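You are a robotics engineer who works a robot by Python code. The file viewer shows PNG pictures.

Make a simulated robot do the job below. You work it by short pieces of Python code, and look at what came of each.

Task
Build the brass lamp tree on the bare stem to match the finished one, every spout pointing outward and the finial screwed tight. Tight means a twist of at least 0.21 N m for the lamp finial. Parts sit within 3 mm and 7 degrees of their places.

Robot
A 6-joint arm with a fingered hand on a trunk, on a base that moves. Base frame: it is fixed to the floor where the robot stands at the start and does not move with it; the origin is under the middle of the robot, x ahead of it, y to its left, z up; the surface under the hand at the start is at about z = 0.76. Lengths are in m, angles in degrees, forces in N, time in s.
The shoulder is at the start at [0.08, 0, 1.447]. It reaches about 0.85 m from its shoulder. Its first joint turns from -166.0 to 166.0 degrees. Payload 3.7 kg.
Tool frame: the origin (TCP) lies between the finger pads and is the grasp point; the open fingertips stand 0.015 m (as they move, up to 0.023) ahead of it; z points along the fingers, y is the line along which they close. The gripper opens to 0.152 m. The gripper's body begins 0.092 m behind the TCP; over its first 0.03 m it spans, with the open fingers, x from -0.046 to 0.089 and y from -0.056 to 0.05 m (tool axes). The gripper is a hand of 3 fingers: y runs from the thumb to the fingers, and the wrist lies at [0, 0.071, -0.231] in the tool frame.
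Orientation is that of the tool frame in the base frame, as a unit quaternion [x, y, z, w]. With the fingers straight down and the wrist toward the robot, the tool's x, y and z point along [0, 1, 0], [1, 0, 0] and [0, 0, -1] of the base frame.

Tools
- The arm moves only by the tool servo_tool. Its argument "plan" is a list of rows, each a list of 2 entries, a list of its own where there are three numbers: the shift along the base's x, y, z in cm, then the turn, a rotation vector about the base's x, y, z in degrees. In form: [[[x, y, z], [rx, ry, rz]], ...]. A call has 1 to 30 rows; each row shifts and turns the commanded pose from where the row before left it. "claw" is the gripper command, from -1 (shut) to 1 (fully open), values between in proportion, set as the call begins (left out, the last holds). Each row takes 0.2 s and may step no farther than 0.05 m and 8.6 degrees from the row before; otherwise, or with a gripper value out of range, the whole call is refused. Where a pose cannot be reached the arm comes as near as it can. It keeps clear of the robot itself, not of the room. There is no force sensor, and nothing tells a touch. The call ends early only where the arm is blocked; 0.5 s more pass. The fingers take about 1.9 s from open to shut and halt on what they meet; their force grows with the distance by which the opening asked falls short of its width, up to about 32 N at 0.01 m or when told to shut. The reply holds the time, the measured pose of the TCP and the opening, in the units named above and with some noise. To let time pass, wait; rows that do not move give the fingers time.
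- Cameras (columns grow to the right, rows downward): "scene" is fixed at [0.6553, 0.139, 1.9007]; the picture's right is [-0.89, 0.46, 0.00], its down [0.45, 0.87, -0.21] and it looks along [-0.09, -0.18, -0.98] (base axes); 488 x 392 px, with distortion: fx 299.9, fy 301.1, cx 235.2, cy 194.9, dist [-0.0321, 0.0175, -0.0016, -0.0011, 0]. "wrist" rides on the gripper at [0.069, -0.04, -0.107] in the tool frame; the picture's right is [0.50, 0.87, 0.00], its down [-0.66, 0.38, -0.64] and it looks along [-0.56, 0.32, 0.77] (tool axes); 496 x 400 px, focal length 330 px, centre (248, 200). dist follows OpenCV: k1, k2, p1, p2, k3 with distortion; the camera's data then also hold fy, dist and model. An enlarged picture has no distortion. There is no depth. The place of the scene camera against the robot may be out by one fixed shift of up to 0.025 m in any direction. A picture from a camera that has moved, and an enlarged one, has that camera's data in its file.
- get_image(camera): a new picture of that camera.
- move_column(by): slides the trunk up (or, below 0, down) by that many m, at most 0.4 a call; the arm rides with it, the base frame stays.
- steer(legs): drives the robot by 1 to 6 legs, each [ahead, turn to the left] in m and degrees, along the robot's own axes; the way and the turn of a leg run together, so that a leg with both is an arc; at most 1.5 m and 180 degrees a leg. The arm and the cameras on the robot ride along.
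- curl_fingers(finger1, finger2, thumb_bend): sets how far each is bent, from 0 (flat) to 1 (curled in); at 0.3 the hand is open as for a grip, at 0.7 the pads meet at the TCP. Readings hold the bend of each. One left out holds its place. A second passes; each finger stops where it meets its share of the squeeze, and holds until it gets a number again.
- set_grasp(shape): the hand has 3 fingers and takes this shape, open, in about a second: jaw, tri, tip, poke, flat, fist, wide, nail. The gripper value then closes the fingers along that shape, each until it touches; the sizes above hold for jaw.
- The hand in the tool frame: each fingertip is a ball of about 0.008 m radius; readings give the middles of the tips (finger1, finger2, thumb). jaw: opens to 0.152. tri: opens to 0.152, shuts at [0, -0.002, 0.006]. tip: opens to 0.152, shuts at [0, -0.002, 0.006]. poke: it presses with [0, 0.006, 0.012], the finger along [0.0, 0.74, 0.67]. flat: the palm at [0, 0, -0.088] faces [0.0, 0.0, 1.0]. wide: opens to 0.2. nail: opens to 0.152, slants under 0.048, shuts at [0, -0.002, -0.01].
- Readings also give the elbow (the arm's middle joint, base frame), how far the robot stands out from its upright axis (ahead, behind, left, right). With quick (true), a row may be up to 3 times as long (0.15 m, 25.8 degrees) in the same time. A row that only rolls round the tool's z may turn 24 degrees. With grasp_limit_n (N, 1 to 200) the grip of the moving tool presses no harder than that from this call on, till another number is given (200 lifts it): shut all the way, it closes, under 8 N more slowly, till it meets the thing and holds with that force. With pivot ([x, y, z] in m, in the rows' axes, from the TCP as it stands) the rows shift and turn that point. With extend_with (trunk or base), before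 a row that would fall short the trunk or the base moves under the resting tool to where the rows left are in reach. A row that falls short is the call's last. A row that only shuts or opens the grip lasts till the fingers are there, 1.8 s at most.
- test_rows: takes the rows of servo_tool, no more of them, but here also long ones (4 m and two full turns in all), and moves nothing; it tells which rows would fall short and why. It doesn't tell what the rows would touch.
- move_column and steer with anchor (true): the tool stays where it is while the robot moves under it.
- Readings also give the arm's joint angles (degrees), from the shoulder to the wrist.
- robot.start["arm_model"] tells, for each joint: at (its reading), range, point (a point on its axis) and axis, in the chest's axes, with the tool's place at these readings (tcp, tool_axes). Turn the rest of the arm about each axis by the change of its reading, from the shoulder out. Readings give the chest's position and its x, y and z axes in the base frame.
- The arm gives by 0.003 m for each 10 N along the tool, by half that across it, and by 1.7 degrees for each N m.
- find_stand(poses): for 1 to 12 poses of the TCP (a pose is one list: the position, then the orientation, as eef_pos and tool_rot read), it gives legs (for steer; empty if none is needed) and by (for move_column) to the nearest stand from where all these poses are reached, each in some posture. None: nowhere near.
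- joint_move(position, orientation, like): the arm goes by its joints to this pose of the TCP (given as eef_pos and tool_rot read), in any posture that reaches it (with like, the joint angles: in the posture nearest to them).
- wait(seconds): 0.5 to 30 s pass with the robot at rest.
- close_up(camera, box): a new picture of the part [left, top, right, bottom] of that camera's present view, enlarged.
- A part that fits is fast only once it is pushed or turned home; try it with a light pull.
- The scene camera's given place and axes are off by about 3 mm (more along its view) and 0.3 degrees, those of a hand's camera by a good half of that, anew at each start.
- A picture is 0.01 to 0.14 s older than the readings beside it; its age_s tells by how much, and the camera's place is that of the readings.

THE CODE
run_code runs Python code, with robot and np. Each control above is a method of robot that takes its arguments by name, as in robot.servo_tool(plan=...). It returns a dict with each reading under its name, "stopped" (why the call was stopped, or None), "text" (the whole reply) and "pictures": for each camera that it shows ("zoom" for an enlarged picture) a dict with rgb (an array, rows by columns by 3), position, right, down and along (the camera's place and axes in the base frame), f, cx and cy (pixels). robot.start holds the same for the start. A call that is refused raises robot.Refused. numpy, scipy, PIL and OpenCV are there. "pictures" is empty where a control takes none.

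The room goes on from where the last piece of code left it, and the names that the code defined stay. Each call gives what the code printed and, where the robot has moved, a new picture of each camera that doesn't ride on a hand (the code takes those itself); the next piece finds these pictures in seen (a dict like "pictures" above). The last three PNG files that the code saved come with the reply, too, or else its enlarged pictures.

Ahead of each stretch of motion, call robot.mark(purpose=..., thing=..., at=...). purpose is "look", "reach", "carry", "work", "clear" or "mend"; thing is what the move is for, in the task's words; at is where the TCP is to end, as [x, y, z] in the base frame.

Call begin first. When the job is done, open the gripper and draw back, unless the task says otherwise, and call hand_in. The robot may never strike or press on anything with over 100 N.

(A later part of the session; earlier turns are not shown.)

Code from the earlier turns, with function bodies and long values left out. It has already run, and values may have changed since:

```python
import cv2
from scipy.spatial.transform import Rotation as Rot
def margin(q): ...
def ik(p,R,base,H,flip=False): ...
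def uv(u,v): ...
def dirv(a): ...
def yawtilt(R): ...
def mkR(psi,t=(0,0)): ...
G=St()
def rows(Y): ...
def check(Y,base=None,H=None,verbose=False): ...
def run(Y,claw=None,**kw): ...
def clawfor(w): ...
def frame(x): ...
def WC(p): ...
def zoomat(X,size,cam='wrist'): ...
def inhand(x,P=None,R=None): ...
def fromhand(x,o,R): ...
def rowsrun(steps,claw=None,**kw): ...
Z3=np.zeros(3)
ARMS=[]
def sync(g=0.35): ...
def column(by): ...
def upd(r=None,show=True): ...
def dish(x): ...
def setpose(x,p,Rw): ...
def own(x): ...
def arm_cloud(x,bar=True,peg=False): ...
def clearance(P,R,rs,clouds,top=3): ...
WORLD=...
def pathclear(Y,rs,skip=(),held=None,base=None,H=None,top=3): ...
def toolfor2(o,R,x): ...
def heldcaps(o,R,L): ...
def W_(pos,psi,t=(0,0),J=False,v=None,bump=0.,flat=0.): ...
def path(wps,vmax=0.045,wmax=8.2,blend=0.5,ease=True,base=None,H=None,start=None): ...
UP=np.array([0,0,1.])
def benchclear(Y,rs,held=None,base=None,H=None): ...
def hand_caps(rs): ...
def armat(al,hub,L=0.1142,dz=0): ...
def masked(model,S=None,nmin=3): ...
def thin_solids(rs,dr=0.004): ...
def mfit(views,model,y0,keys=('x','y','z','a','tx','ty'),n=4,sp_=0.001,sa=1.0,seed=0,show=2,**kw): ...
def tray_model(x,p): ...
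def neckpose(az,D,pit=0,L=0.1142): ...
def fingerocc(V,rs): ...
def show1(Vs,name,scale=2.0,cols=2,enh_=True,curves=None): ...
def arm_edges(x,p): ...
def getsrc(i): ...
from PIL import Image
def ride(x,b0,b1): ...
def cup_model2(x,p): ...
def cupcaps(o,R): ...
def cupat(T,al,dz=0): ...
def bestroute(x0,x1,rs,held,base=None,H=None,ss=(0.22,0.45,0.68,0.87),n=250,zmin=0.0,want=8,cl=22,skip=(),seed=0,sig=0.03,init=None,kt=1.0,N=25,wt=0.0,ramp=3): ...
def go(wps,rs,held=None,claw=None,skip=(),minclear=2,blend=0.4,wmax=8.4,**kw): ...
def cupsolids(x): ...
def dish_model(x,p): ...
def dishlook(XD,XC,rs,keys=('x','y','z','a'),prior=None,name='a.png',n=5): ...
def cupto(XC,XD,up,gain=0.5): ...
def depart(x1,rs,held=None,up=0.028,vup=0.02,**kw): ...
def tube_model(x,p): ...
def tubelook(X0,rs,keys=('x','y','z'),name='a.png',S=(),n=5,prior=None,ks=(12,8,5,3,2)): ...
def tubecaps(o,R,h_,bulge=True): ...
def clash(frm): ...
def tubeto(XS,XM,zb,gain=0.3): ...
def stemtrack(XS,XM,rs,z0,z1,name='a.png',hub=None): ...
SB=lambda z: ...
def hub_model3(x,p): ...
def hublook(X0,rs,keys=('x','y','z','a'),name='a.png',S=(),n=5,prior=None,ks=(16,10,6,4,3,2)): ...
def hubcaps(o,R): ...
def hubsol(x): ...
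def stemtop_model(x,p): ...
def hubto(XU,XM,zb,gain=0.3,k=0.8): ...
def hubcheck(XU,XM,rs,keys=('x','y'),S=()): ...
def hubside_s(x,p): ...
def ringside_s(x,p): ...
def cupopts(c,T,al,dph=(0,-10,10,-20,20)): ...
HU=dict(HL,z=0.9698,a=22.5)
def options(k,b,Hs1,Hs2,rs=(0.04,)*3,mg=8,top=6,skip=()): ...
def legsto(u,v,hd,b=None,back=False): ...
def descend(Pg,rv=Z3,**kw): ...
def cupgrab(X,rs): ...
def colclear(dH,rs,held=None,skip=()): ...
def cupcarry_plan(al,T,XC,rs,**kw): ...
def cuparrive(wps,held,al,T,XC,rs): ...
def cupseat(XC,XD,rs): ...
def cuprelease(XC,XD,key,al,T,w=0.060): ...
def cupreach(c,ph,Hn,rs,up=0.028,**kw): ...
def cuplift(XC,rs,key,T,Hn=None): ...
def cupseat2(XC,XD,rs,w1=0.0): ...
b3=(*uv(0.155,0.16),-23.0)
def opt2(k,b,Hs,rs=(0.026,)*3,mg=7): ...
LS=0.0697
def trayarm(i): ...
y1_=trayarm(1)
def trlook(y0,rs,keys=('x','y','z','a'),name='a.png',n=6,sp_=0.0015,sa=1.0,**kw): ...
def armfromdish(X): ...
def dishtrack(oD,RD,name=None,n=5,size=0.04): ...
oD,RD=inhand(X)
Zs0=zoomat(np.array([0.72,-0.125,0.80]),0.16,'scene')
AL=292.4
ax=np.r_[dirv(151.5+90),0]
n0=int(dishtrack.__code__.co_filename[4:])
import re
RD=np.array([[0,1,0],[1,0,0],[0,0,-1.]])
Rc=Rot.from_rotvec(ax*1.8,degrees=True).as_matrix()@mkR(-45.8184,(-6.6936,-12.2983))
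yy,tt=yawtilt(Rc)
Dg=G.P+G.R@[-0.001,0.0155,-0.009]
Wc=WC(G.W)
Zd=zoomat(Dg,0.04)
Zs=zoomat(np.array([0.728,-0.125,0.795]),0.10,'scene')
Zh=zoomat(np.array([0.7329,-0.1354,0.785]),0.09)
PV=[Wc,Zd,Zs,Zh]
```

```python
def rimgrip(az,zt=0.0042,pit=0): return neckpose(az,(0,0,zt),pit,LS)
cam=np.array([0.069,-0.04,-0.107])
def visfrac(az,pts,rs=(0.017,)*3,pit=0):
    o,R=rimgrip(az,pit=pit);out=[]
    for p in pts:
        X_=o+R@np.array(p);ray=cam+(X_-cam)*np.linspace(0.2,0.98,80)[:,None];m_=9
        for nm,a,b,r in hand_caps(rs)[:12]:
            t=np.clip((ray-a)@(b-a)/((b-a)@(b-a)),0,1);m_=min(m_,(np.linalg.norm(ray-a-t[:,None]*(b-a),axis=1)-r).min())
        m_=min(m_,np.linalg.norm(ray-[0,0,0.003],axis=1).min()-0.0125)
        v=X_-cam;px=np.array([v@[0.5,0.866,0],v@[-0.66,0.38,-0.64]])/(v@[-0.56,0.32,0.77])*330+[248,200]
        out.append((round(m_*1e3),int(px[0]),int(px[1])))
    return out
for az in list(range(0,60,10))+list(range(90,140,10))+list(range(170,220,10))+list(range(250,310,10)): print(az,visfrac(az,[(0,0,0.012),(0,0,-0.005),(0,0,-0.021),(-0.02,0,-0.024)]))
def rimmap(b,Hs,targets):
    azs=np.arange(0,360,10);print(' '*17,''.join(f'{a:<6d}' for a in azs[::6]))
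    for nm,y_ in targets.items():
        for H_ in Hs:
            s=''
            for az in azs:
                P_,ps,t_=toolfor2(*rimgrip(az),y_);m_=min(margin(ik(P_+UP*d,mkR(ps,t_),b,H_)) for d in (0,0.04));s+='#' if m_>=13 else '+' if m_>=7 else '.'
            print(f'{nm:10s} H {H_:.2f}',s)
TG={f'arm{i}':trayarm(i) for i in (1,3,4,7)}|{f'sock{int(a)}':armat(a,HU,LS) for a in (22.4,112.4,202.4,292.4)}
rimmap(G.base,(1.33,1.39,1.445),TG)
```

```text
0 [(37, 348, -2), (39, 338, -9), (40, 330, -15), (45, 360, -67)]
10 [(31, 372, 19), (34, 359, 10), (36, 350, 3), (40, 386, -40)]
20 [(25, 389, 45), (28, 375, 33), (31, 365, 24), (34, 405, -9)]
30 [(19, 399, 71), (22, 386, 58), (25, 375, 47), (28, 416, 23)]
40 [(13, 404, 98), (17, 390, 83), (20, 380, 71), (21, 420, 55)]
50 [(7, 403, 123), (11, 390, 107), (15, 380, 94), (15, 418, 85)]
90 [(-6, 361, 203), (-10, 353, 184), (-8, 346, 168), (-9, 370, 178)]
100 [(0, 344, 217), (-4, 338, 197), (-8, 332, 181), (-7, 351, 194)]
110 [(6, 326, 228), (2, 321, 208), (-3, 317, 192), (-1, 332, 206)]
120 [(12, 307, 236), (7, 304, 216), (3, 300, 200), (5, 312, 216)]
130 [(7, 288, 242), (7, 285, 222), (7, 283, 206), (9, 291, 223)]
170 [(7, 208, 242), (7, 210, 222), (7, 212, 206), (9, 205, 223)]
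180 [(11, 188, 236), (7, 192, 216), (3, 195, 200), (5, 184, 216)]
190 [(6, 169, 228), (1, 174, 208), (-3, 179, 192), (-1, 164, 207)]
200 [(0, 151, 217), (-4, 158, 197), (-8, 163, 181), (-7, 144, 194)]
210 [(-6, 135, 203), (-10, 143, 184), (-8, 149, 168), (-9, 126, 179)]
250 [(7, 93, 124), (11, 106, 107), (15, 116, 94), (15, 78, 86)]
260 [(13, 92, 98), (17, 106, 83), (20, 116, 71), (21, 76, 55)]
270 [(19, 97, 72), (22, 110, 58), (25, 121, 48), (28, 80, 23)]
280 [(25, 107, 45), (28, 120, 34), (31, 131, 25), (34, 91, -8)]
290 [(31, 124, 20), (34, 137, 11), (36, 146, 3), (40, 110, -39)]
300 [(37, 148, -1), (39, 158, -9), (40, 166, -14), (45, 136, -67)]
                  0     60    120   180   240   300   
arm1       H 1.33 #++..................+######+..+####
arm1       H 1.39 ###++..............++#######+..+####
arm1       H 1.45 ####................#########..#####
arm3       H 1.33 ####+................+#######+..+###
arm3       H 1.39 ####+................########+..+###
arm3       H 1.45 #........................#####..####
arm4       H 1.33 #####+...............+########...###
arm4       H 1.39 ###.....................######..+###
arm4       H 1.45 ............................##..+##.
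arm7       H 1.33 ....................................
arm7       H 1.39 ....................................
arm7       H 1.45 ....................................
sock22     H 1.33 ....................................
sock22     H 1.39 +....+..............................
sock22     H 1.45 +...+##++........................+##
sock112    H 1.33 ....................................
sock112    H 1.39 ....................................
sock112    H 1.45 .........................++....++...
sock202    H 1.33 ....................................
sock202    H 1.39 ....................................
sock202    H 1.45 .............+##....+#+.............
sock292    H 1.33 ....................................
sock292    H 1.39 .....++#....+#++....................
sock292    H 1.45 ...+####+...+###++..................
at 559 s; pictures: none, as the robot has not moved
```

```python
for az in (28,32,36,40,44):
  for H_ in (1.445,1.46):
    s=[]
    for y_ in (TG['arm1'],TG['sock292']):
        P_,ps,t_=toolfor2(*rimgrip(az),y_);s+=[[round(margin(ik(P_+UP*d,mkR(ps,t_),G.base,H_))) for d in (0,0.025,0.045)],ik(P_+UP*0.025,mkR(ps,t_),G.base,H_).round(0).astype(int).tolist()]
    print(az,H_,*s)
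b3=(*uv(0.155,0.16),-23.0)
rimmap(b3,(1.33,1.39,1.43,1.47),TG)
```

```text
28 1.445 [18, 27, 22] [-15, 31, 0, 46, 39, -88, 72] [14, 11, 8] [24, 31, 0, 88, -40, -104, -118]
28 1.46 [-99, 24, 26] [-15, 33, 0, 38, 39, -84, 69] [16, 13, 10] [24, 30, 0, 86, -40, -102, -116]
32 1.445 [13, 26, 21] [-15, 33, 0, 43, 38, -89, 69] [16, 12, 10] [24, 30, 0, 89, -39, -103, -121]
32 1.46 [-99, 21, 24] [-15, 35, 0, 35, 38, -85, 65] [18, 15, 12] [24, 29, 0, 88, -39, -100, -119]
36 1.445 [3, 25, 19] [-15, 34, 0, 40, 37, -90, 65] [18, 14, 11] [24, 29, 0, 91, -38, -101, -124]
36 1.46 [-99, 17, 23] [-15, 37, 0, 31, 37, -85, 61] [20, 16, 14] [24, 28, 0, 89, -38, -99, -123]
40 1.445 [-99, 23, 18] [-15, 36, 0, 37, 36, -91, 61] [20, 16, 13] [25, 28, 0, 92, -36, -99, -128]
40 1.46 [-99, 11, 22] [-15, 40, 0, 25, 36, -85, 57] [22, 18, 15] [25, 27, 0, 90, -36, -97, -126]
44 1.445 [-99, 19, 17] [-16, 38, 0, 33, 35, -92, 57] [22, 18, 15] [25, 28, 0, 93, -35, -97, -131]
Traceback (most recent call last):
  File "code480", line 5, in <module>
    P_,ps,t_=toolfor2(*rimgrip(az),y_);s+=[[round(margin(ik(P_+UP*d,mkR(ps,t_),G.base,H_))) for d in (0,0.025,0.045)],ik(P_+UP*0.025,mkR(ps,t_),G.base,H_).round(0).astype(int).tolist()]
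                                                                                                                      ^^^^^^^^^^^^^^^^^^^^^^^^^^^^^^^^^^^^^^^^^^
AttributeError: 'NoneType' object has no attribute 'round'
at 559 s; pictures: none, as the robot has not moved
```

```python
robot.mark(purpose='mend',thing='short copper-tier arm',at=[0.678,-0.104,0.824])
rowsrun([(-UP*0.0015,-ax*0.9),(-UP*0.0015,-ax*0.9),(Z3,Z3),(Z3,Z3)],claw=clawfor(0.042));rs=[0.029]*3;print(G.last['fingertips'])
Zs=zoomat(np.array([0.76,-0.03,0.795]),0.33,'scene')
y1_=dict(trayarm(1),x=0.7329+0.0065,y=-0.134-0.0035,a=152.9)
yT=trlook(dict(y1_,z=0.7835,x=y1_['x']-0.0005,y=y1_['y']-0.0015),rs,n=10,sp_=0.002)
```

```text
t=559.8 P=[ 0.6701 -0.1021  0.812 ] psi=-45.8 tilt=[ -7.  -12.4] w=0.0423 H=1.444 q=[-21, 32, 0, 39, 19, -90, 34]
  cmd [  0.6698  -0.1022   0.812  -45.8184  -6.6936 -12.2983] lag mm [-0.1  0.2 -0.1]
[[0.0256, 0.0151, 0.0059], [-0.0261, 0.0153, 0.0064], [0.0006, -0.0302, 0.0063]]
   55 {'x': 0.739, 'y': -0.1388, 'z': 0.7835, 'a': 155.7}
   54 {'x': 0.7391, 'y': -0.1345, 'z': 0.7856, 'a': 156.6}
in tool: neck [-0.0014  0.0099  0.0111] dish [-0.0015  0.0105 -0.0032] head [0.0211 0.0652 0.0469] az 68.3 pitch 14.2 roll 1.2 [[0.0256, 0.0151, 0.0059], [-0.0261, 0.0153, 0.0064], [0.0006, -0.0302, 0.0063]]
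at 560 s; pictures: scene, a.png
```

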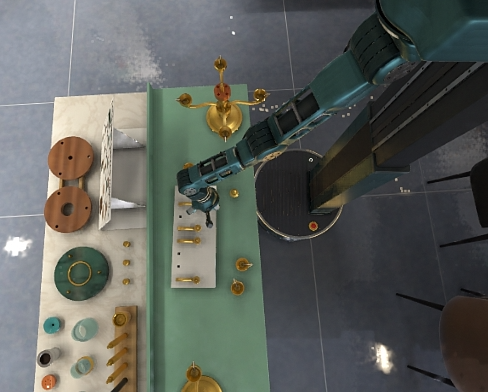

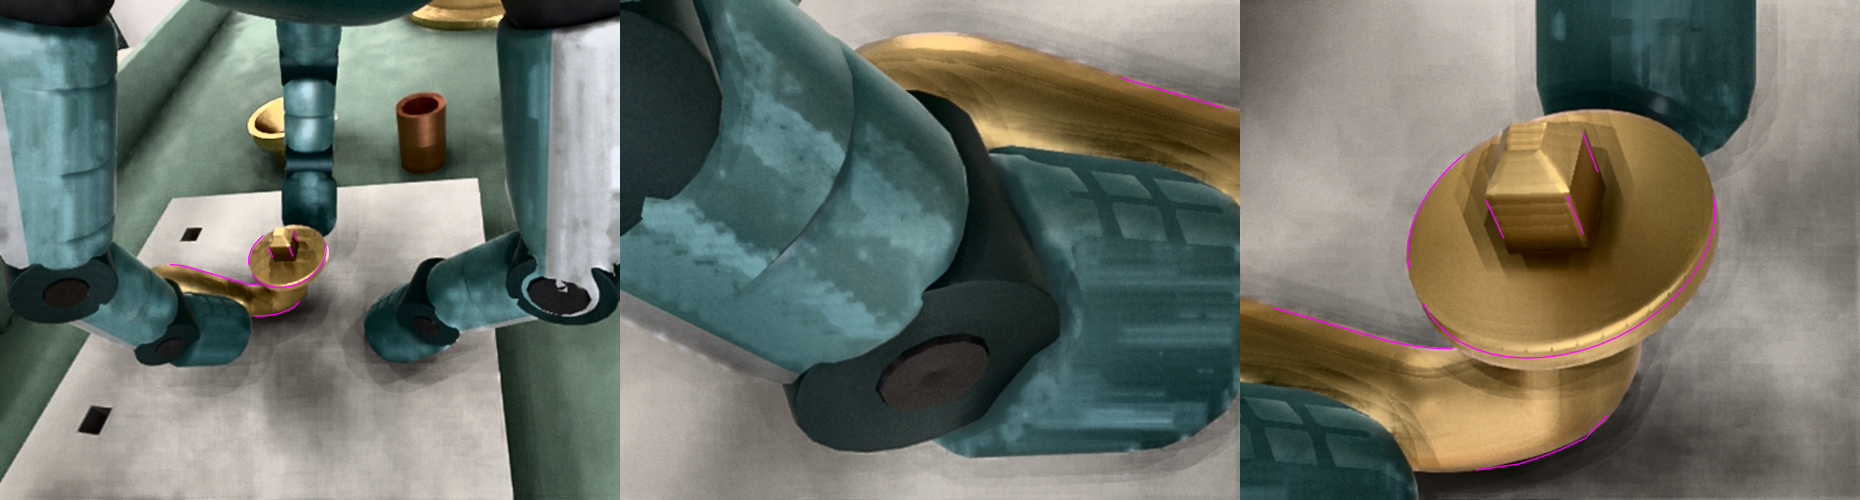

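```python
for i in (3,4,7):
    y0=trayarm(i);Zs=zoomat(frame(y0)[0]+frame(y0)[1]@[0.035,0,0.015],0.13,'scene')
    y=mfit([Zs],tray_model,dict(y0,x=y0['x']+{3:0.005,4:0.004,7:0.0015}[i],y=y0['y']-{3:0.0025,4:0.002,7:0.001}[i],a=152.9),keys=('x','y','a'),n=6,sp_=0.0015,sa=1.5,ks=(14,9,6,4,3,2),show=1)
    print(i,'shift mm',round((y['x']-y0['x'])*1e3,1),round((y['y']-y0['y'])*1e3,1));ARMS[i]=dict(ARMS[i],x=y['x'],y=y['y'],a=y['a']);WORLD[f'arm{i}']=arm_cloud(trayarm(i))
for az in (28,30,32):
    Pn,psn,tn=toolfor2(*rimgrip(az),yT);print(az,Pn,psn,[(H_,round(margin(ik(Pn,mkR(psn,tn),G.base,H_)))) for H_ in (1.425,1.435,1.444)])
Pn,psn,tn=toolfor2(*rimgrip(30),yT)
wps=[W_(G.cmd[:3]*0.5+Pn*0.5+UP*0.003,G.cmd[3]*0.65+psn*0.35,G.cmd[4:]*0.45),W_(Pn+UP*0.003,psn,tn)]
Y=path(wps,start=G.cmd,wmax=7,blend=0.4);check(Y);WORLD['arm1']=arm_cloud(yT);print(Y.round(4))
for y_ in Y: print(clearance(y_[:3],mkR(y_[3],y_[4:]),rs,{'arm1':WORLD['arm1']},2))
```

```text
69 {'x': 0.7798, 'y': -0.0554, 'a': 153.6}
3 shift mm 4.0 -2.8
   75 {'x': 0.8006, 'y': -0.0151, 'a': 153.0}
4 shift mm 2.9 -3.0
   63 {'x': 0.8623, 'y': 0.1086, 'a': 153.4}
7 shift mm -0.5 0.1
28 [ 0.6755 -0.1101  0.8217] -86.33622532371882 [(1.425, 21), (1.435, 13), (1.444, -99)]
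30 [ 0.6755 -0.1101  0.8217] -84.33622532371882 [(1.425, 19), (1.435, 10), (1.444, -99)]
32 [ 0.6755 -0.1101  0.8217] -82.33622532371885 [(1.425, 17), (1.435, 5), (1.444, -99)]
rows 8 min margin -99.0 end margin -99.0 max joint step 9.2 max tilt 14.0
[[  0.6698  -0.1022   0.812  -45.8184  -6.6936 -12.2983]
 [  0.6704  -0.103    0.8135 -48.4936  -5.963  -10.956 ]
 [  0.6715  -0.1046   0.8166 -53.8457  -4.5033  -8.274 ]
 [  0.6726  -0.106    0.8194 -59.3279  -3.1632  -5.8118]
 [  0.6733  -0.1071   0.821  -65.2154  -2.3023  -4.2301]
 [  0.674   -0.108    0.8221 -71.19    -1.5816  -2.9059]
 [  0.6747  -0.109    0.8233 -77.1656  -0.8627  -1.585 ]
 [  0.6752  -0.1097   0.8242 -81.946   -0.2876  -0.5283]
 [  0.6755  -0.1101   0.8247 -84.3362   0.       0.    ]]
[(5.0, 'f2d', 'arm1'), (5.4, 'f2t', 'arm1')]
[(5.5, 'f2t', 'arm1'), (5.6, 'f2d', 'arm1')]
[(5.7, 'f1t', 'arm1'), (5.7, 'f2t', 'arm1')]
[(5.7, 'f1t', 'arm1'), (6.1, 'f2t', 'arm1')]
[(6.0, 'f1t', 'arm1'), (6.7, 'f2t', 'arm1')]
[(6.4, 'f1t', 'arm1'), (7.3, 'f2t', 'arm1')]
[(7.1, 'f1t', 'arm1'), (7.7, 'f2t', 'arm1')]
[(7.7, 'f1t', 'arm1'), (7.9, 'f2t', 'arm1')]
[(7.8, 'f1t', 'arm1'), (8.0, 'f2t', 'arm1')]
at 560 s; pictures: 1782_zoom.png, 1783_zoom.png, 1784_zoom.png
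```

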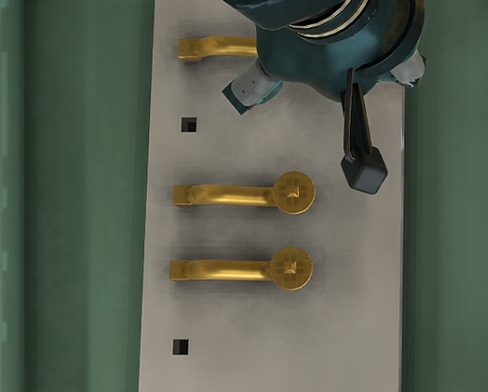

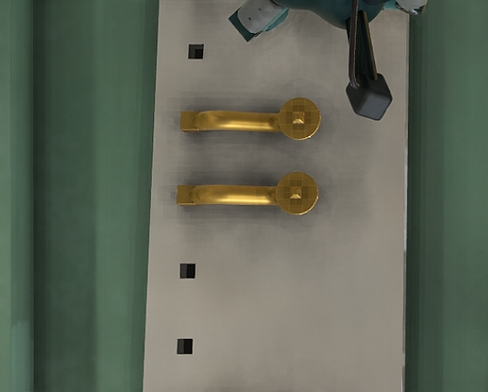

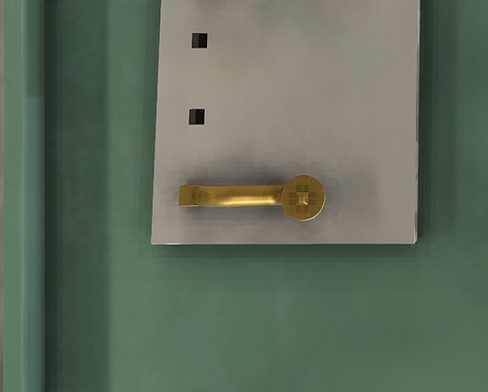

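```python
wps=[W_(G.cmd[:3]*0.5+Pn*0.5+UP*0.014,G.cmd[3]*0.7+psn*0.3,G.cmd[4:]*0.5),W_(Pn+UP*0.028,psn,tn)]
Y=path(wps,start=G.cmd,wmax=7,blend=0.4);assert check(Y);assert pathclear(Y,rs)[0][0]>3
run(Y);sync()
column(-0.022)
yT=trlook(dict(yT,a=154),rs,n=8,sp_=0.0012)
```

```text
rows 8 min margin 19.3 end margin 24.8 max joint step 5.3 max tilt 14.0
  clear mm [(4.4, 'arm1', 'f2t', 2), (46.0, 'arm3', 'f1m', 1), (87.8, 'arm4', 'f1p', 1)]
t=561.8 P=[ 0.6742 -0.1111  0.8508] psi=-84.3 tilt=[0.1 0.2] w=0.0421 H=1.444 q=[-14, 36, 0, 38, 38, -89, 65]
  lag mm/deg [-1.7 -1.2  1.1] [-0.07  0.1   0.18]
t=562.8 P=[ 0.6752 -0.1107  0.8276] psi=-84.2 tilt=[0.1 0.1] w=0.0421 H=1.422 q=[-14, 36, 0, 38, 38, -90, 65]
  lag mm/deg [ 0.7  0.5 -0.1] [0.2  0.15 0.04]
   105 {'x': 0.7394, 'y': -0.1401, 'z': 0.7855, 'a': 154.6}
   103 {'x': 0.7394, 'y': -0.14, 'z': 0.7857, 'a': 154.5}
in tool: neck [0.0039 0.0013 0.0221] dish [ 0.0013 -0.0003  0.0081] head [0.0609 0.0359 0.042 ] az 31.3 pitch -0.1 roll -0.1 [[0.0247, 0.0155, 0.006], [-0.0261, 0.0153, 0.0064], [0.0006, -0.0302, 0.0063]]
at 563 s; pictures: scene, a.png
```

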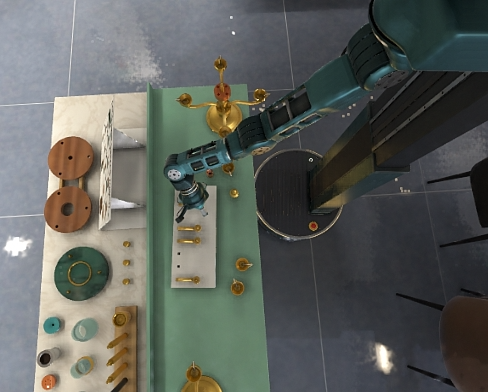

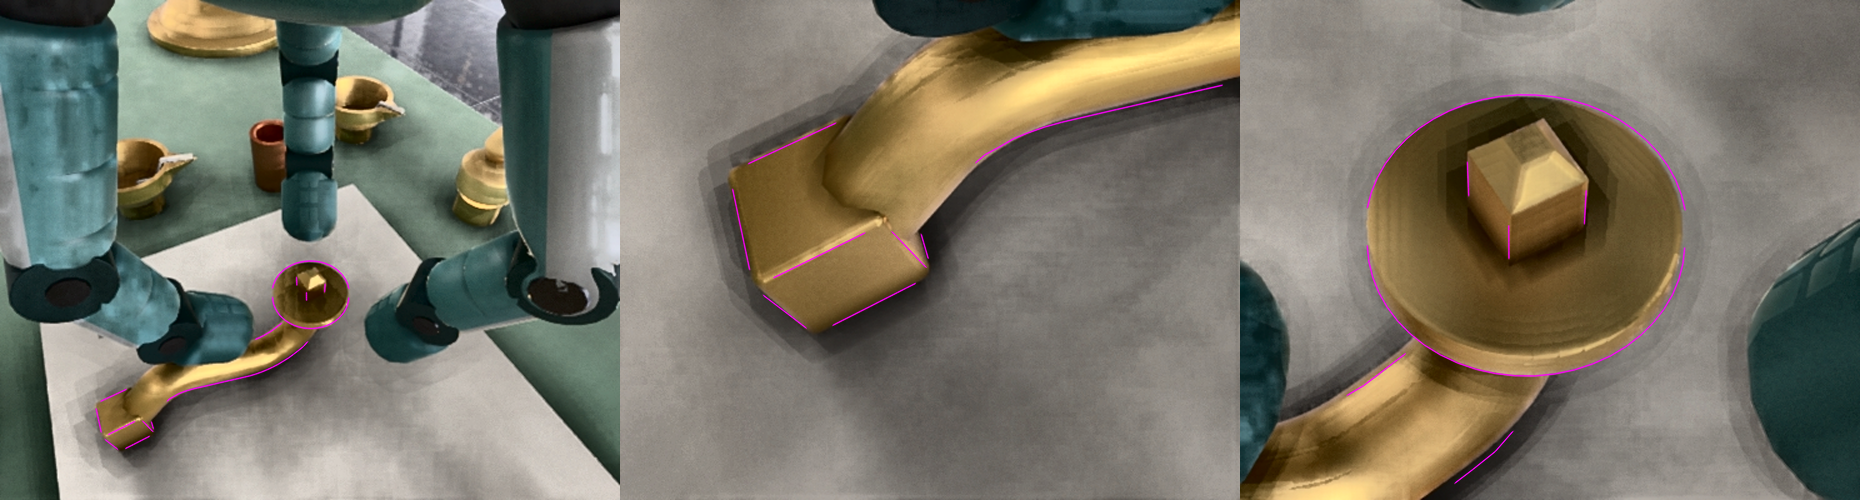

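```python
def slook(y0,rs,peg=0,name='a.png',n=5,sp_=0.0004,sa=0.5,S=(),keys=('x','y','z','a','tx','ty'),extra=None):
    """short arm: head, bar and dish in the wrist camera; the pose is varied about the dish"""
    o0,R0=frame(y0);N=dish(y0);VV=[fingerocc(V,rs) for V in (zoomat(o0+R0@[0.006,0,-0.003 if peg else 0.008],0.06),zoomat(N,0.042))];Wc=WC(G.W)
    to=lambda x: dict(setpose(y0,frame(x)[0]+frame(x)[1]@(o0-N),frame(x)[1]@R0),peg=peg)
    m_=masked(lambda x,p: arm_edges(dict(to(x),**({'vis':to(x['vis'])} if 'vis' in x else {})),p),thin_solids(rs,0.003)+list(S))
    x=mfit([Wc]+VV,m_,dict(x=N[0],y=N[1],z=N[2],a=0.,tx=0.,ty=0.),keys=keys,n=n,sp_=sp_,sa=sa,ks=(14,9,6,4,3,2),show=0);y=to(x)
    o,R=inhand(y);print('sc %.0f'%x['sc'],'dish in tool',(o+R@[LS,0,0.034]).round(4),'tip',(o+R@[0,0,-0.021]).round(4),'az %.1f pitch %.1f roll %.1f'%(np.degrees(np.arctan2(-R[1,0],-R[0,0]))%360,np.degrees(np.arcsin(-R[2,0])),np.degrees(np.arcsin(R[2,1]))),'| head z %.4f own'%y['z'],own(y),'a %.1f'%(y['a']%360),G.last['fingertips'])
    if name: show1([Wc]+VV,name,curves=[m_(x,V) for V in [Wc]+VV],scale=1.25,cols=3)
    return y
yT=slook(yT,rs,name=None);o_,R_=inhand(yT);Dt=o_+R_@[LS,0,0.034]
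d=G.R@(Dt-[0,0.001,0.0042])-(G.cmd[:3]-G.P)*0.5;print(d)
rowsrun([(d*0.6,Z3),(d*0.4,Z3)])
yT=slook(yT,rs,sp_=0.001)
```

```text
sc 143 dish in tool [-0.      0.0005  0.0102] tip [0.0616 0.0365 0.063 ] az 30.1 pitch -1.7 roll -0.3 | head z 0.7854 own [0.19 1.61] a 155.7 [[0.0247, 0.0155, 0.006], [-0.0261, 0.0153, 0.0064], [0.0006, -0.0302, 0.0063]]
[-0.0001  0.0003 -0.0062]
t=563.4 P=[ 0.6727 -0.1105  0.8203] psi=-84.2 tilt=[0.1 0.2] w=0.0421 H=1.422 q=[-14, 36, 0, 35, 38, -88, 64]
  cmd [  0.6751  -0.11     0.8218 -84.2601   0.1098   0.0831] lag mm [-2.3 -0.5 -2. ]
sc 145 dish in tool [0.0013 0.0014 0.0027] tip [0.063  0.0374 0.0555] az 30.1 pitch -1.8 roll -0.3 | head z 0.7855 own [0.26 1.6 ] a 155.7 [[0.0247, 0.0155, 0.006], [-0.0261, 0.0153, 0.0064], [0.0006, -0.0302, 0.0063]]
at 563 s; pictures: scene, a.png
```

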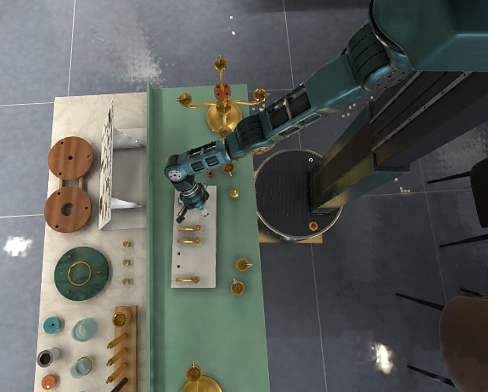

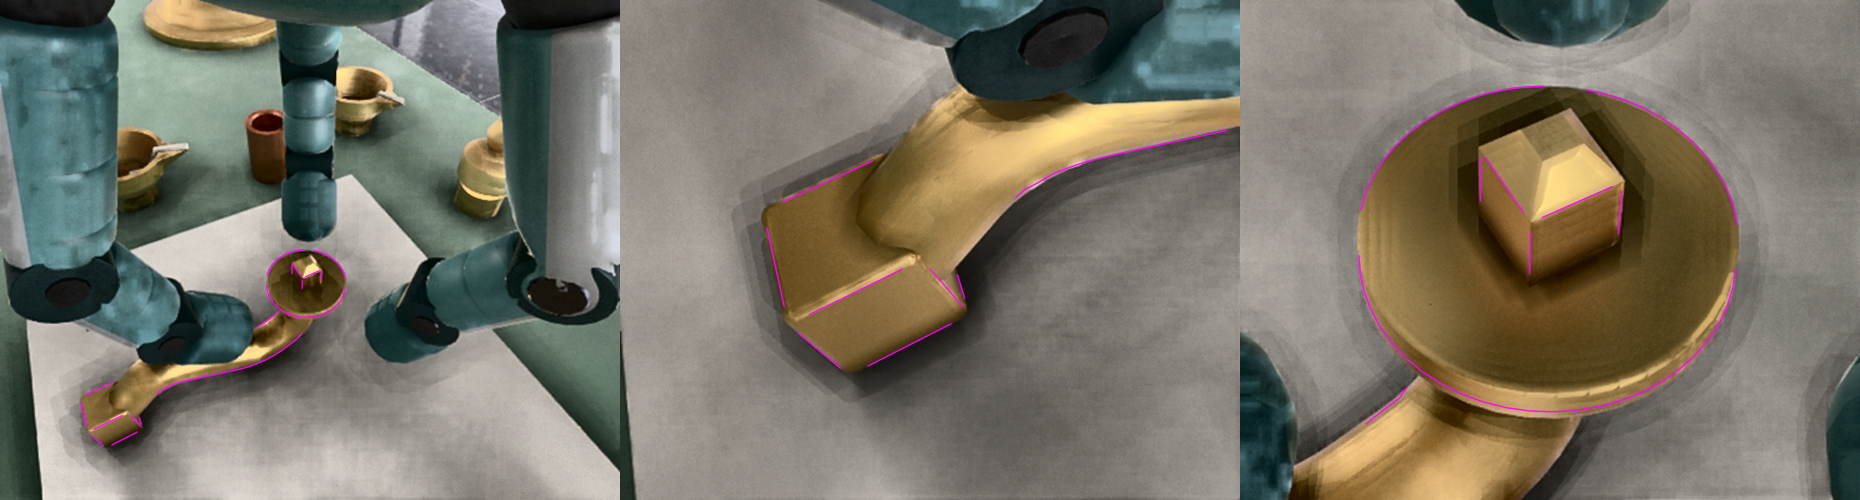

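```python
r=rowsrun([(np.array([0.0005,0,0.0008]),Z3),(Z3,Z3),(Z3,Z3),(Z3,Z3),(Z3,Z3)],claw=-1,grasp_limit_n=24);rs=[0.017]*3;print(r['fingertips'],r['bend'])
yG=slook(yT,rs,sp_=0.001)
```

```text
t=565.2 P=[ 0.6737 -0.1099  0.8217] psi=-84.2 tilt=[0.2 0.3] w=0.02 H=1.422 q=[-14, 37, 0, 34, 38, -88, 64]
  cmd [  0.6756  -0.11     0.8226 -84.2601   0.1098   0.0831] lag mm [-1.3  0.3 -1.7]
[[0.0146, 0.0094, 0.0049], [-0.0184, 0.0097, 0.0058], [-0.0004, -0.0153, 0.0047]] [0.65, 0.64, 0.66]
sc 103 dish in tool [-0.0014  0.004   0.0033] tip [0.0622 0.0364 0.0562] az 27.7 pitch -1.7 roll 0.9 | head z 0.7861 own [-0.99  1.41] a 158.1 [[0.0146, 0.0094, 0.0049], [-0.0184, 0.0097, 0.0058], [-0.0004, -0.0153, 0.0047]]
at 565 s; pictures: scene, a.png
```

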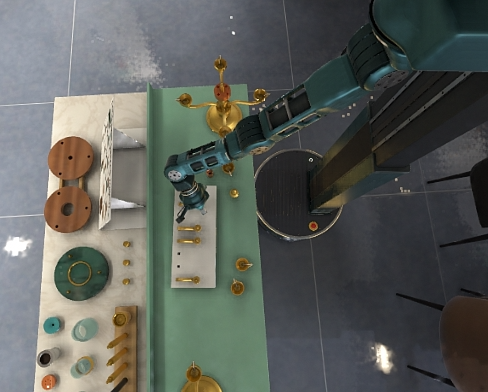

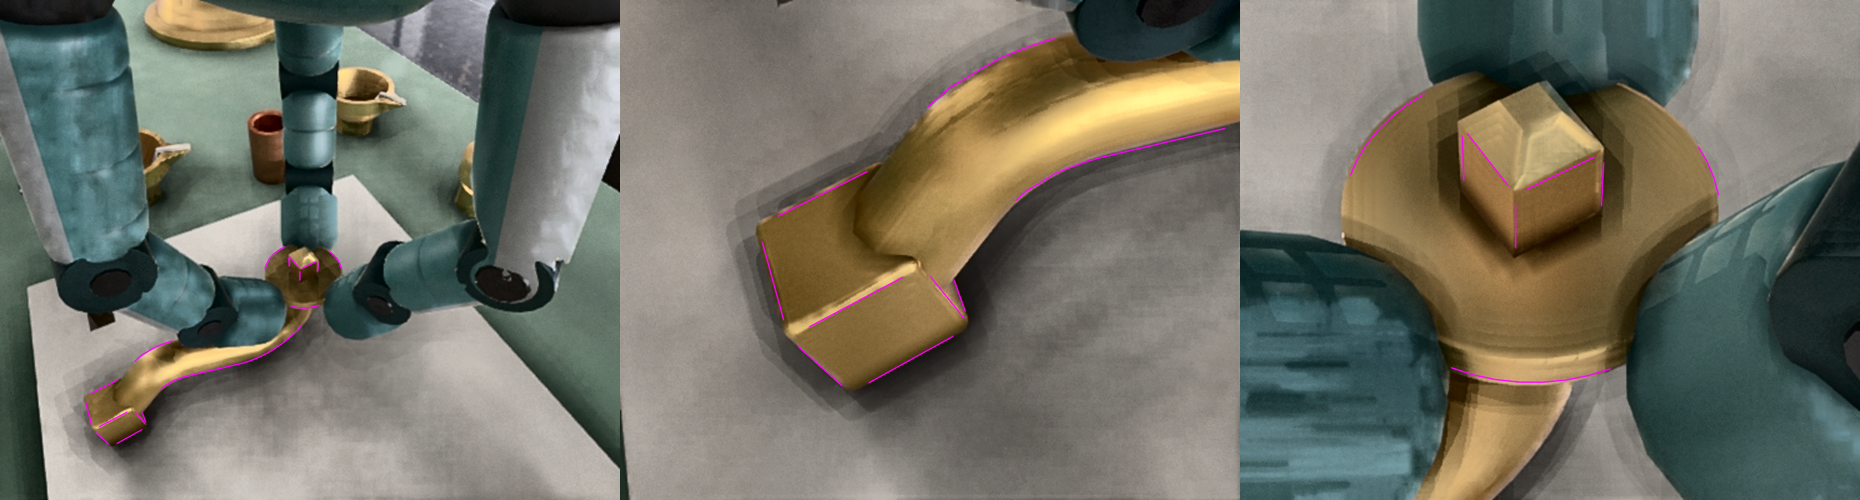

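```python
def swing(y,rv,pt=None):
    pt=frame(y)[0] if pt is None else pt;return Rot.from_rotvec(rv,degrees=True).as_matrix()@(G.P-pt)-(G.P-pt)
A3=dict(yG);oA,RA_=inhand(yG);WORLD.pop('arm1')
robot.mark(purpose='carry',thing='short copper-tier arm',at=[float(v) for v in toolfor2(oA,RA_,armat(AL,HU,LS))[0]])
rv=np.r_[dirv(158),0]*0.9+UP*(-4.0);d=swing(yG,rv);print(d)
rowsrun([(d*0.6,rv*0.6),(d*0.4+UP*0.001,rv*0.4),(UP*0.003,Z3),(UP*0.0035,Z3),(UP*0.0015,Z3)])
y=slook(fromhand(A3,oA,RA_),rs,sp_=0.0006,sa=1)
```

```text
[ 0.0025  0.0049 -0.0001]
t=566.7 P=[ 0.6771 -0.1055  0.8309] psi=-88.3 tilt=[-0.6  0.5] w=0.0194 H=1.422 q=[-15, 34, 0, 42, 38, -88, 70]
  cmd [  0.6781  -0.1051   0.8315 -88.2611  -0.7067   0.4412] lag mm [-0.6 -0.7 -0.7]
sc 113 dish in tool [-0.0014  0.0047  0.0032] tip [0.0612 0.0359 0.0578] az 27.5 pitch -0.3 roll 1.3 | head z 0.7939 own [-0.51  0.11] a 154.2 [[0.0146, 0.0094, 0.0049], [-0.0184, 0.0097, 0.0058], [-0.0001, -0.0143, 0.0051]]
at 567 s; pictures: scene, a.png
```

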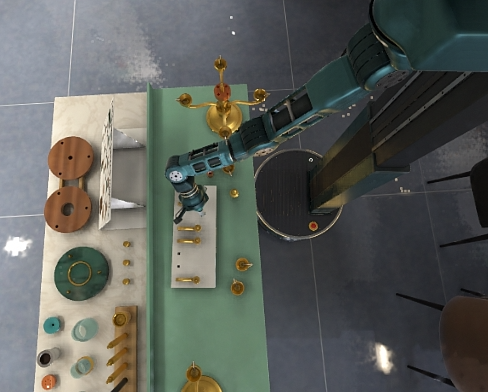

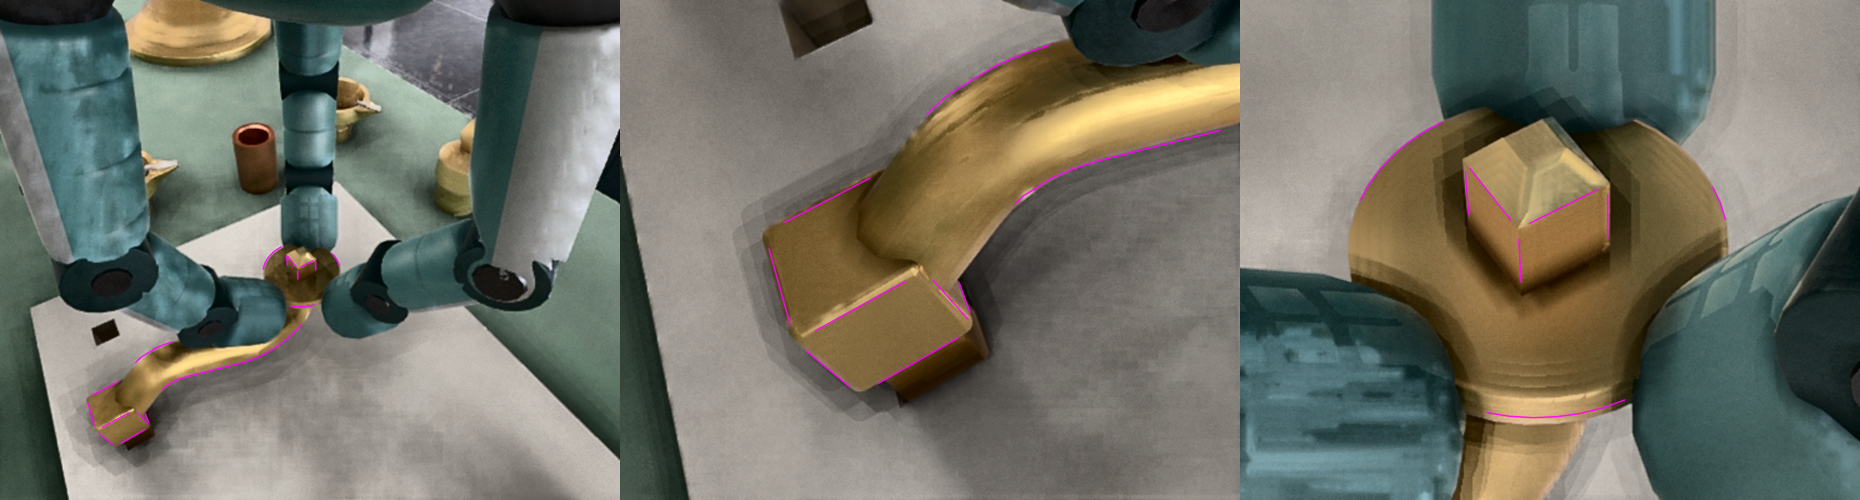

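```python
A3=dict(y);oA,RA_=inhand(y)
rowsrun([(UP*0.001,Z3),(UP*0.002,Z3),(UP*0.002,Z3),(UP*0.001,Z3),(Z3,Z3)])
y=slook(fromhand(A3,oA,RA_),rs,peg=0,sp_=0.0006,sa=1)
```

```text
t=568.2 P=[ 0.6781 -0.1054  0.8364] psi=-88.2 tilt=[-0.6  0.4] w=0.0192 H=1.422 q=[-15, 34, 0, 44, 38, -90, 72]
  cmd [  0.6781  -0.1051   0.8375 -88.2611  -0.7067   0.4412] lag mm [-0.5 -0.6 -1.3]
sc 95 dish in tool [-0.0009  0.0044  0.0022] tip [0.0604 0.0354 0.0585] az 28.0 pitch 1.1 roll 1.5 | head z 0.7989 own [-0.72 -1.16] a 153.8 [[0.0146, 0.0094, 0.0049], [-0.0184, 0.0097, 0.0058], [-0.0001, -0.0143, 0.0051]]
at 568 s; pictures: scene, a.png
```

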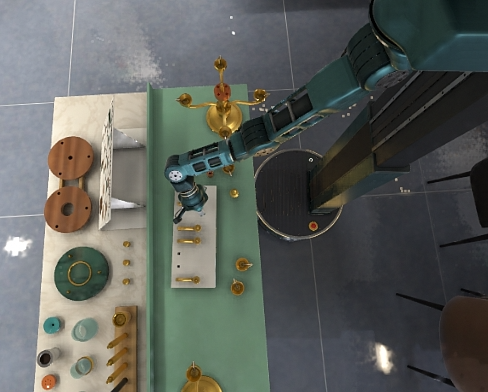

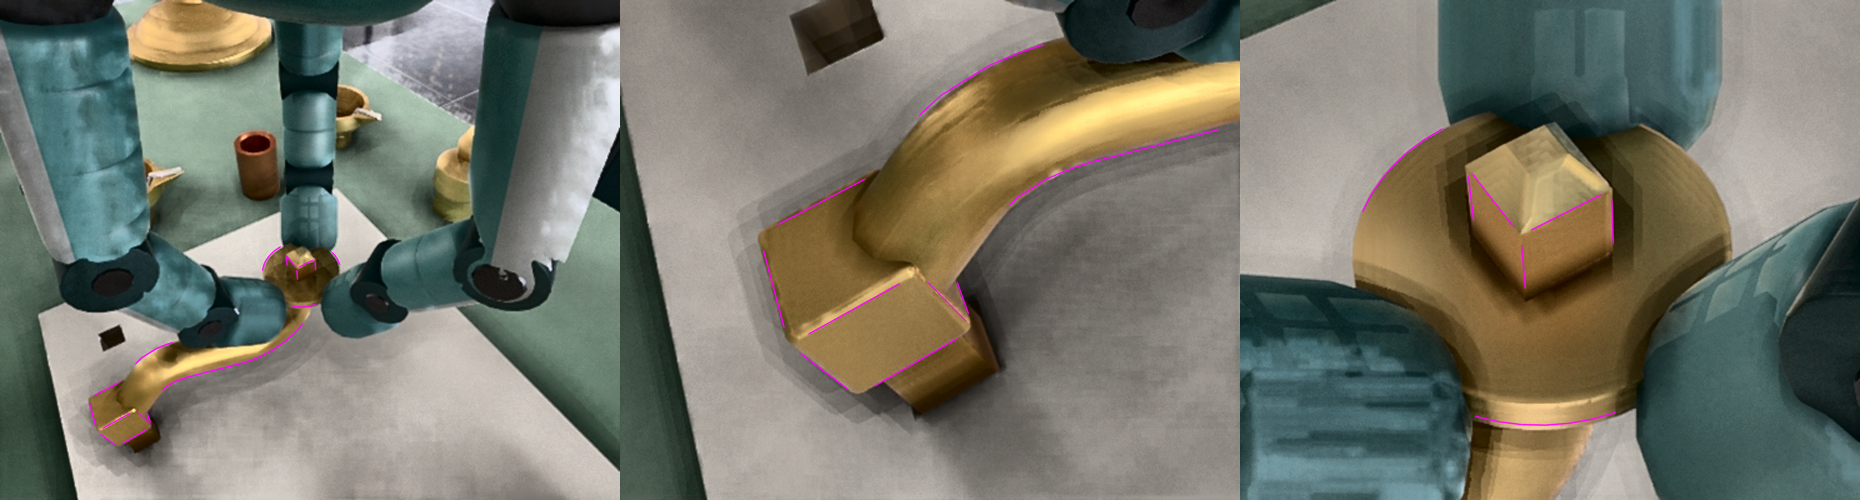

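```python
def fixedzoom(box): return robot.close_up(camera='wrist',box=box)['pictures']['zoom']['rgb']
BH=[355,25,448,100];BD=[205,150,298,225]
def snap(): return [np.mean([fixedzoom(b).astype(np.float32) for _ in range(2)],0) for b in (BH,BD)]
I0=snap();r=robot.wait(seconds=2);upd(r);I1=snap();print(r['fingertips'])
def anag(a,b):
    g=lambda im: cv2.createCLAHE(3.0,(3,3)).apply((im[...,0]*1.0).clip(0,255).astype(np.uint8))
    return cv2.resize(np.dstack([g(a),g(b),g(b)])[::-1,::-1],None,fx=1.5,fy=1.5,interpolation=cv2.INTER_CUBIC)
Image.fromarray(np.concatenate([anag(a,b) for a,b in zip(I0,I1)],1)).save('b.png')
y=slook(y,rs,peg=0,sp_=0.0006,sa=1,name=None)
```

```text
t=570.2 P=[ 0.6783 -0.1054  0.8365] psi=-88.2 tilt=[-0.6  0.3] w=0.0194 H=1.422 q=[-15, 34, 0, 44, 38, -90, 72]
[[0.0146, 0.0094, 0.0049], [-0.0184, 0.0097, 0.0058], [-0.0001, -0.0143, 0.0051]]
sc 110 dish in tool [-0.0015  0.005   0.0033] tip [0.0605 0.0357 0.0589] az 27.3 pitch 0.5 roll 1.2 | head z 0.7986 own [-0.43 -0.54] a 154.5 [[0.0146, 0.0094, 0.0049], [-0.0184, 0.0097, 0.0058], [-0.0001, -0.0143, 0.0051]]
at 570 s; pictures: scene, b.png
```

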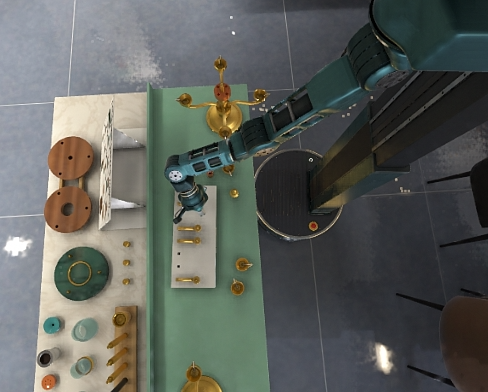

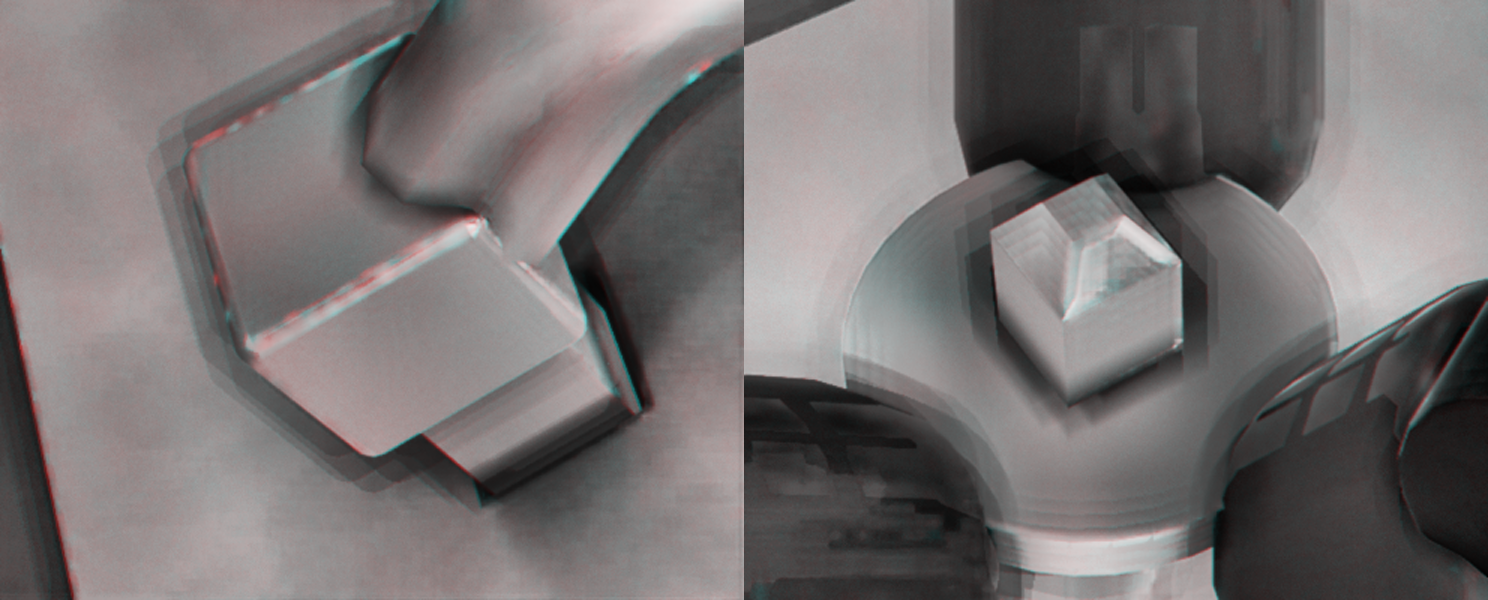

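```python
A3=dict(y);oA,RA_=inhand(y)
column(0.042)
I2=snap();Image.fromarray(np.concatenate([anag(a,b) for a,b in zip(I1,I2)],1)).save('b.png')
y=slook(fromhand(A3,oA,RA_),rs,peg=1,sp_=0.0006,sa=1)
A3=dict(y);oA,RA_=inhand(y);held=heldcaps(oA,RA_,LS)
Pf,psf,tf=toolfor2(oA,RA_,armat(AL,HU,LS));Pp=Pf+UP*0.036+np.r_[dirv(AL),0]*0.008
print(Pf,psf,tf,[round(margin(ik(p,mkR(psf,tf),G.base,G.H))) for p in (Pf,Pp)])
wps=bestroute(G.cmd,np.r_[Pp,psf,tf],rs,held,n=800,cl=30,want=7,wt=0.3,kt=0.3,ramp=4);Y=path(wps,start=G.cmd,wmax=8.4,blend=0.4);check(Y);pathclear(Y,rs,(),held);benchclear(Y,rs,held)
print(robot.test_rows(plan=rows(Y[::2] if len(Y)>31 else Y))['text'].split('\n')[0])
```

```text
t=571.3 P=[ 0.6779 -0.1051  0.8779] psi=-88.2 tilt=[-0.7  0.5] w=0.0198 H=1.464 q=[-15, 34, 0, 44, 38, -90, 72]
  lag mm/deg [ 0.4 -0.3 -1.1] [ 0.03  0.07 -0.07]
sc 147 dish in tool [-0.0012  0.0048  0.0029] tip [0.0609 0.0357 0.0584] az 27.4 pitch 0.4 roll 1.2 | head z 0.8403 own [-0.39 -0.6 ] a 154.4 [[0.0146, 0.0094, 0.0049], [-0.0184, 0.0097, 0.0058], [-0.0001, -0.0143, 0.0051]]
[ 0.4567 -0.4822  1.0066] 49.829487086177735 [ 0.8678 -0.9938] [17, 13]
route margin 7.0 clear 34.3 length 0.513 turn 138 lean share 0.14 ['u 0.1372 v 0.2793 z 0.8916', 'u 0.1459 v 0.2107 z 0.8927', 'u 0.1570 v 0.0852 z 0.9492', 'u 0.1241 v -0.0144 z 1.0229']
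rows 19 min margin 6.8 end margin 12.5 max joint step 14.0 max tilt 6.0
  clear mm [(5.0, 'hubU', 'held', 19), (11.9, 'stem', 'held', 19), (35.2, 'C337', 'tht', 14)]
  bench (0.053, 'held', 0)
every row is in reach
at 571 s; pictures: scene, b.png, a.png
```

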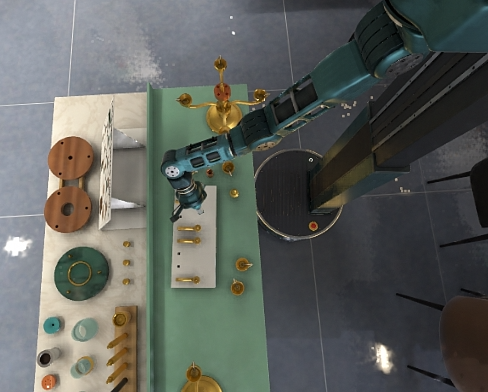

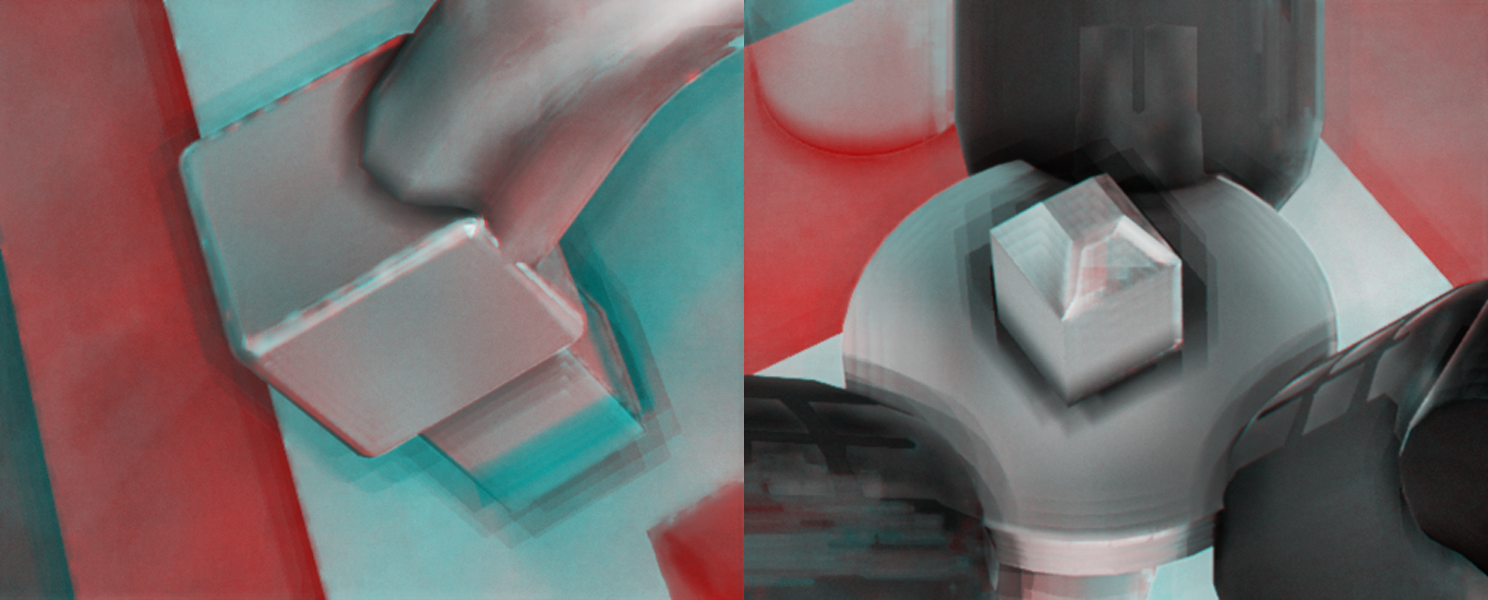

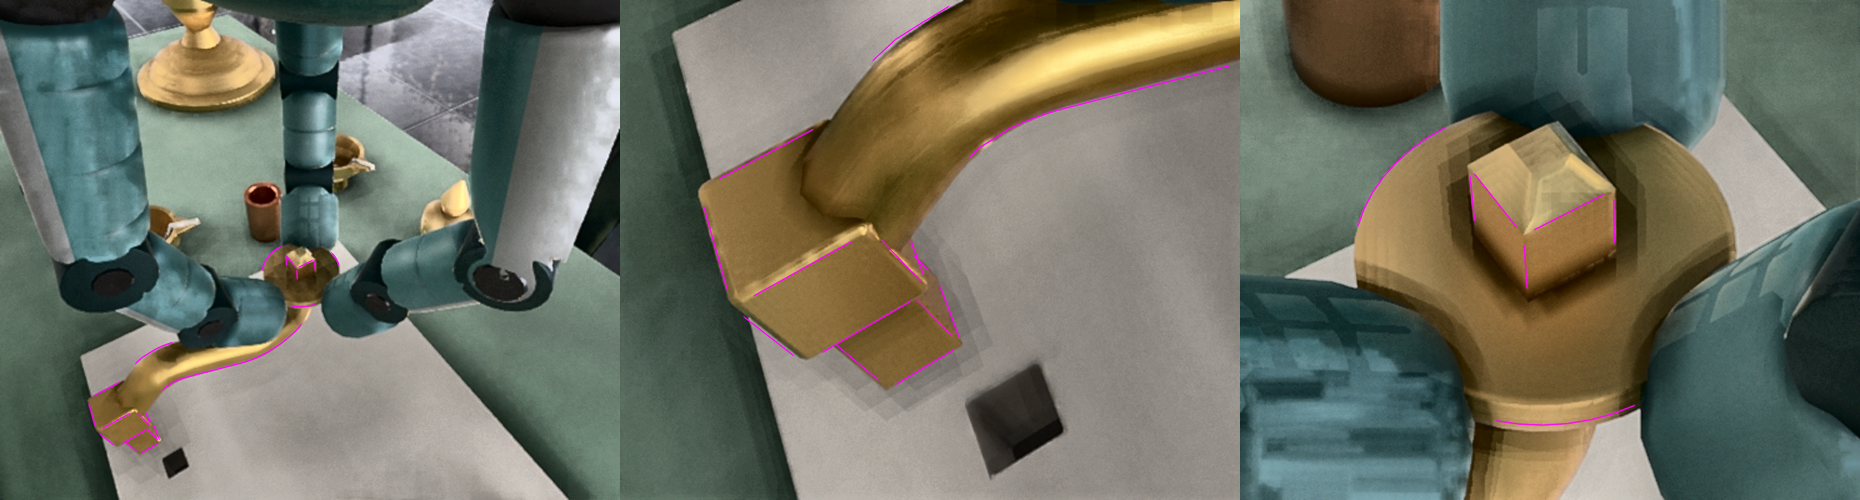

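```python
go(wps,rs,held)
I3=snap();Image.fromarray(np.concatenate([anag(a,b) for a,b in zip(I2,I3)],1)).save('b.png')
y=slook(fromhand(A3,oA,RA_),rs,peg=1,sp_=0.0004,sa=0.5)
print(HU)
```

```text
rows 19 min margin 6.8 end margin 12.5 max joint step 14.0 max tilt 6.0
  clear mm [(5.0, 'hubU', 'held', 19), (11.9, 'stem', 'held', 19), (35.2, 'C337', 'tht', 14)]
t=575.8 P=[ 0.4621 -0.4937  1.0412] psi=49.7 tilt=[ 0.6 -1. ] w=0.0196 H=1.464 q=[26, 32, 0, 84, -39, -102, -116]
  lag mm/deg [ 2.1 -3.5 -1.4] [-0.08 -0.18 -0.02]
sc 132 dish in tool [-0.0011  0.005   0.0029] tip [0.0601 0.0359 0.0593] az 27.7 pitch 1.2 roll 1.1 | head z 1.0032 own [ 0.12 -0.96] a 292.1 [[0.0146, 0.0094, 0.0049], [-0.0186, 0.0096, 0.0047], [-0.0001, -0.0143, 0.0051]]
{'x': np.float64(0.4265283848848387), 'y': np.float64(-0.39605694015493537), 'z': 0.9698, 'a': 22.4, 'R': 0.0294, 'wc': 0.0124, 'angc': 0, 'rs': 0.0203, 'ws': 0.0085, 'h': np.float64(0.021029694713390956), 'bottom': 0, 'tx': 0, 'ty': 0}
at 576 s; pictures: scene, b.png, a.png
```

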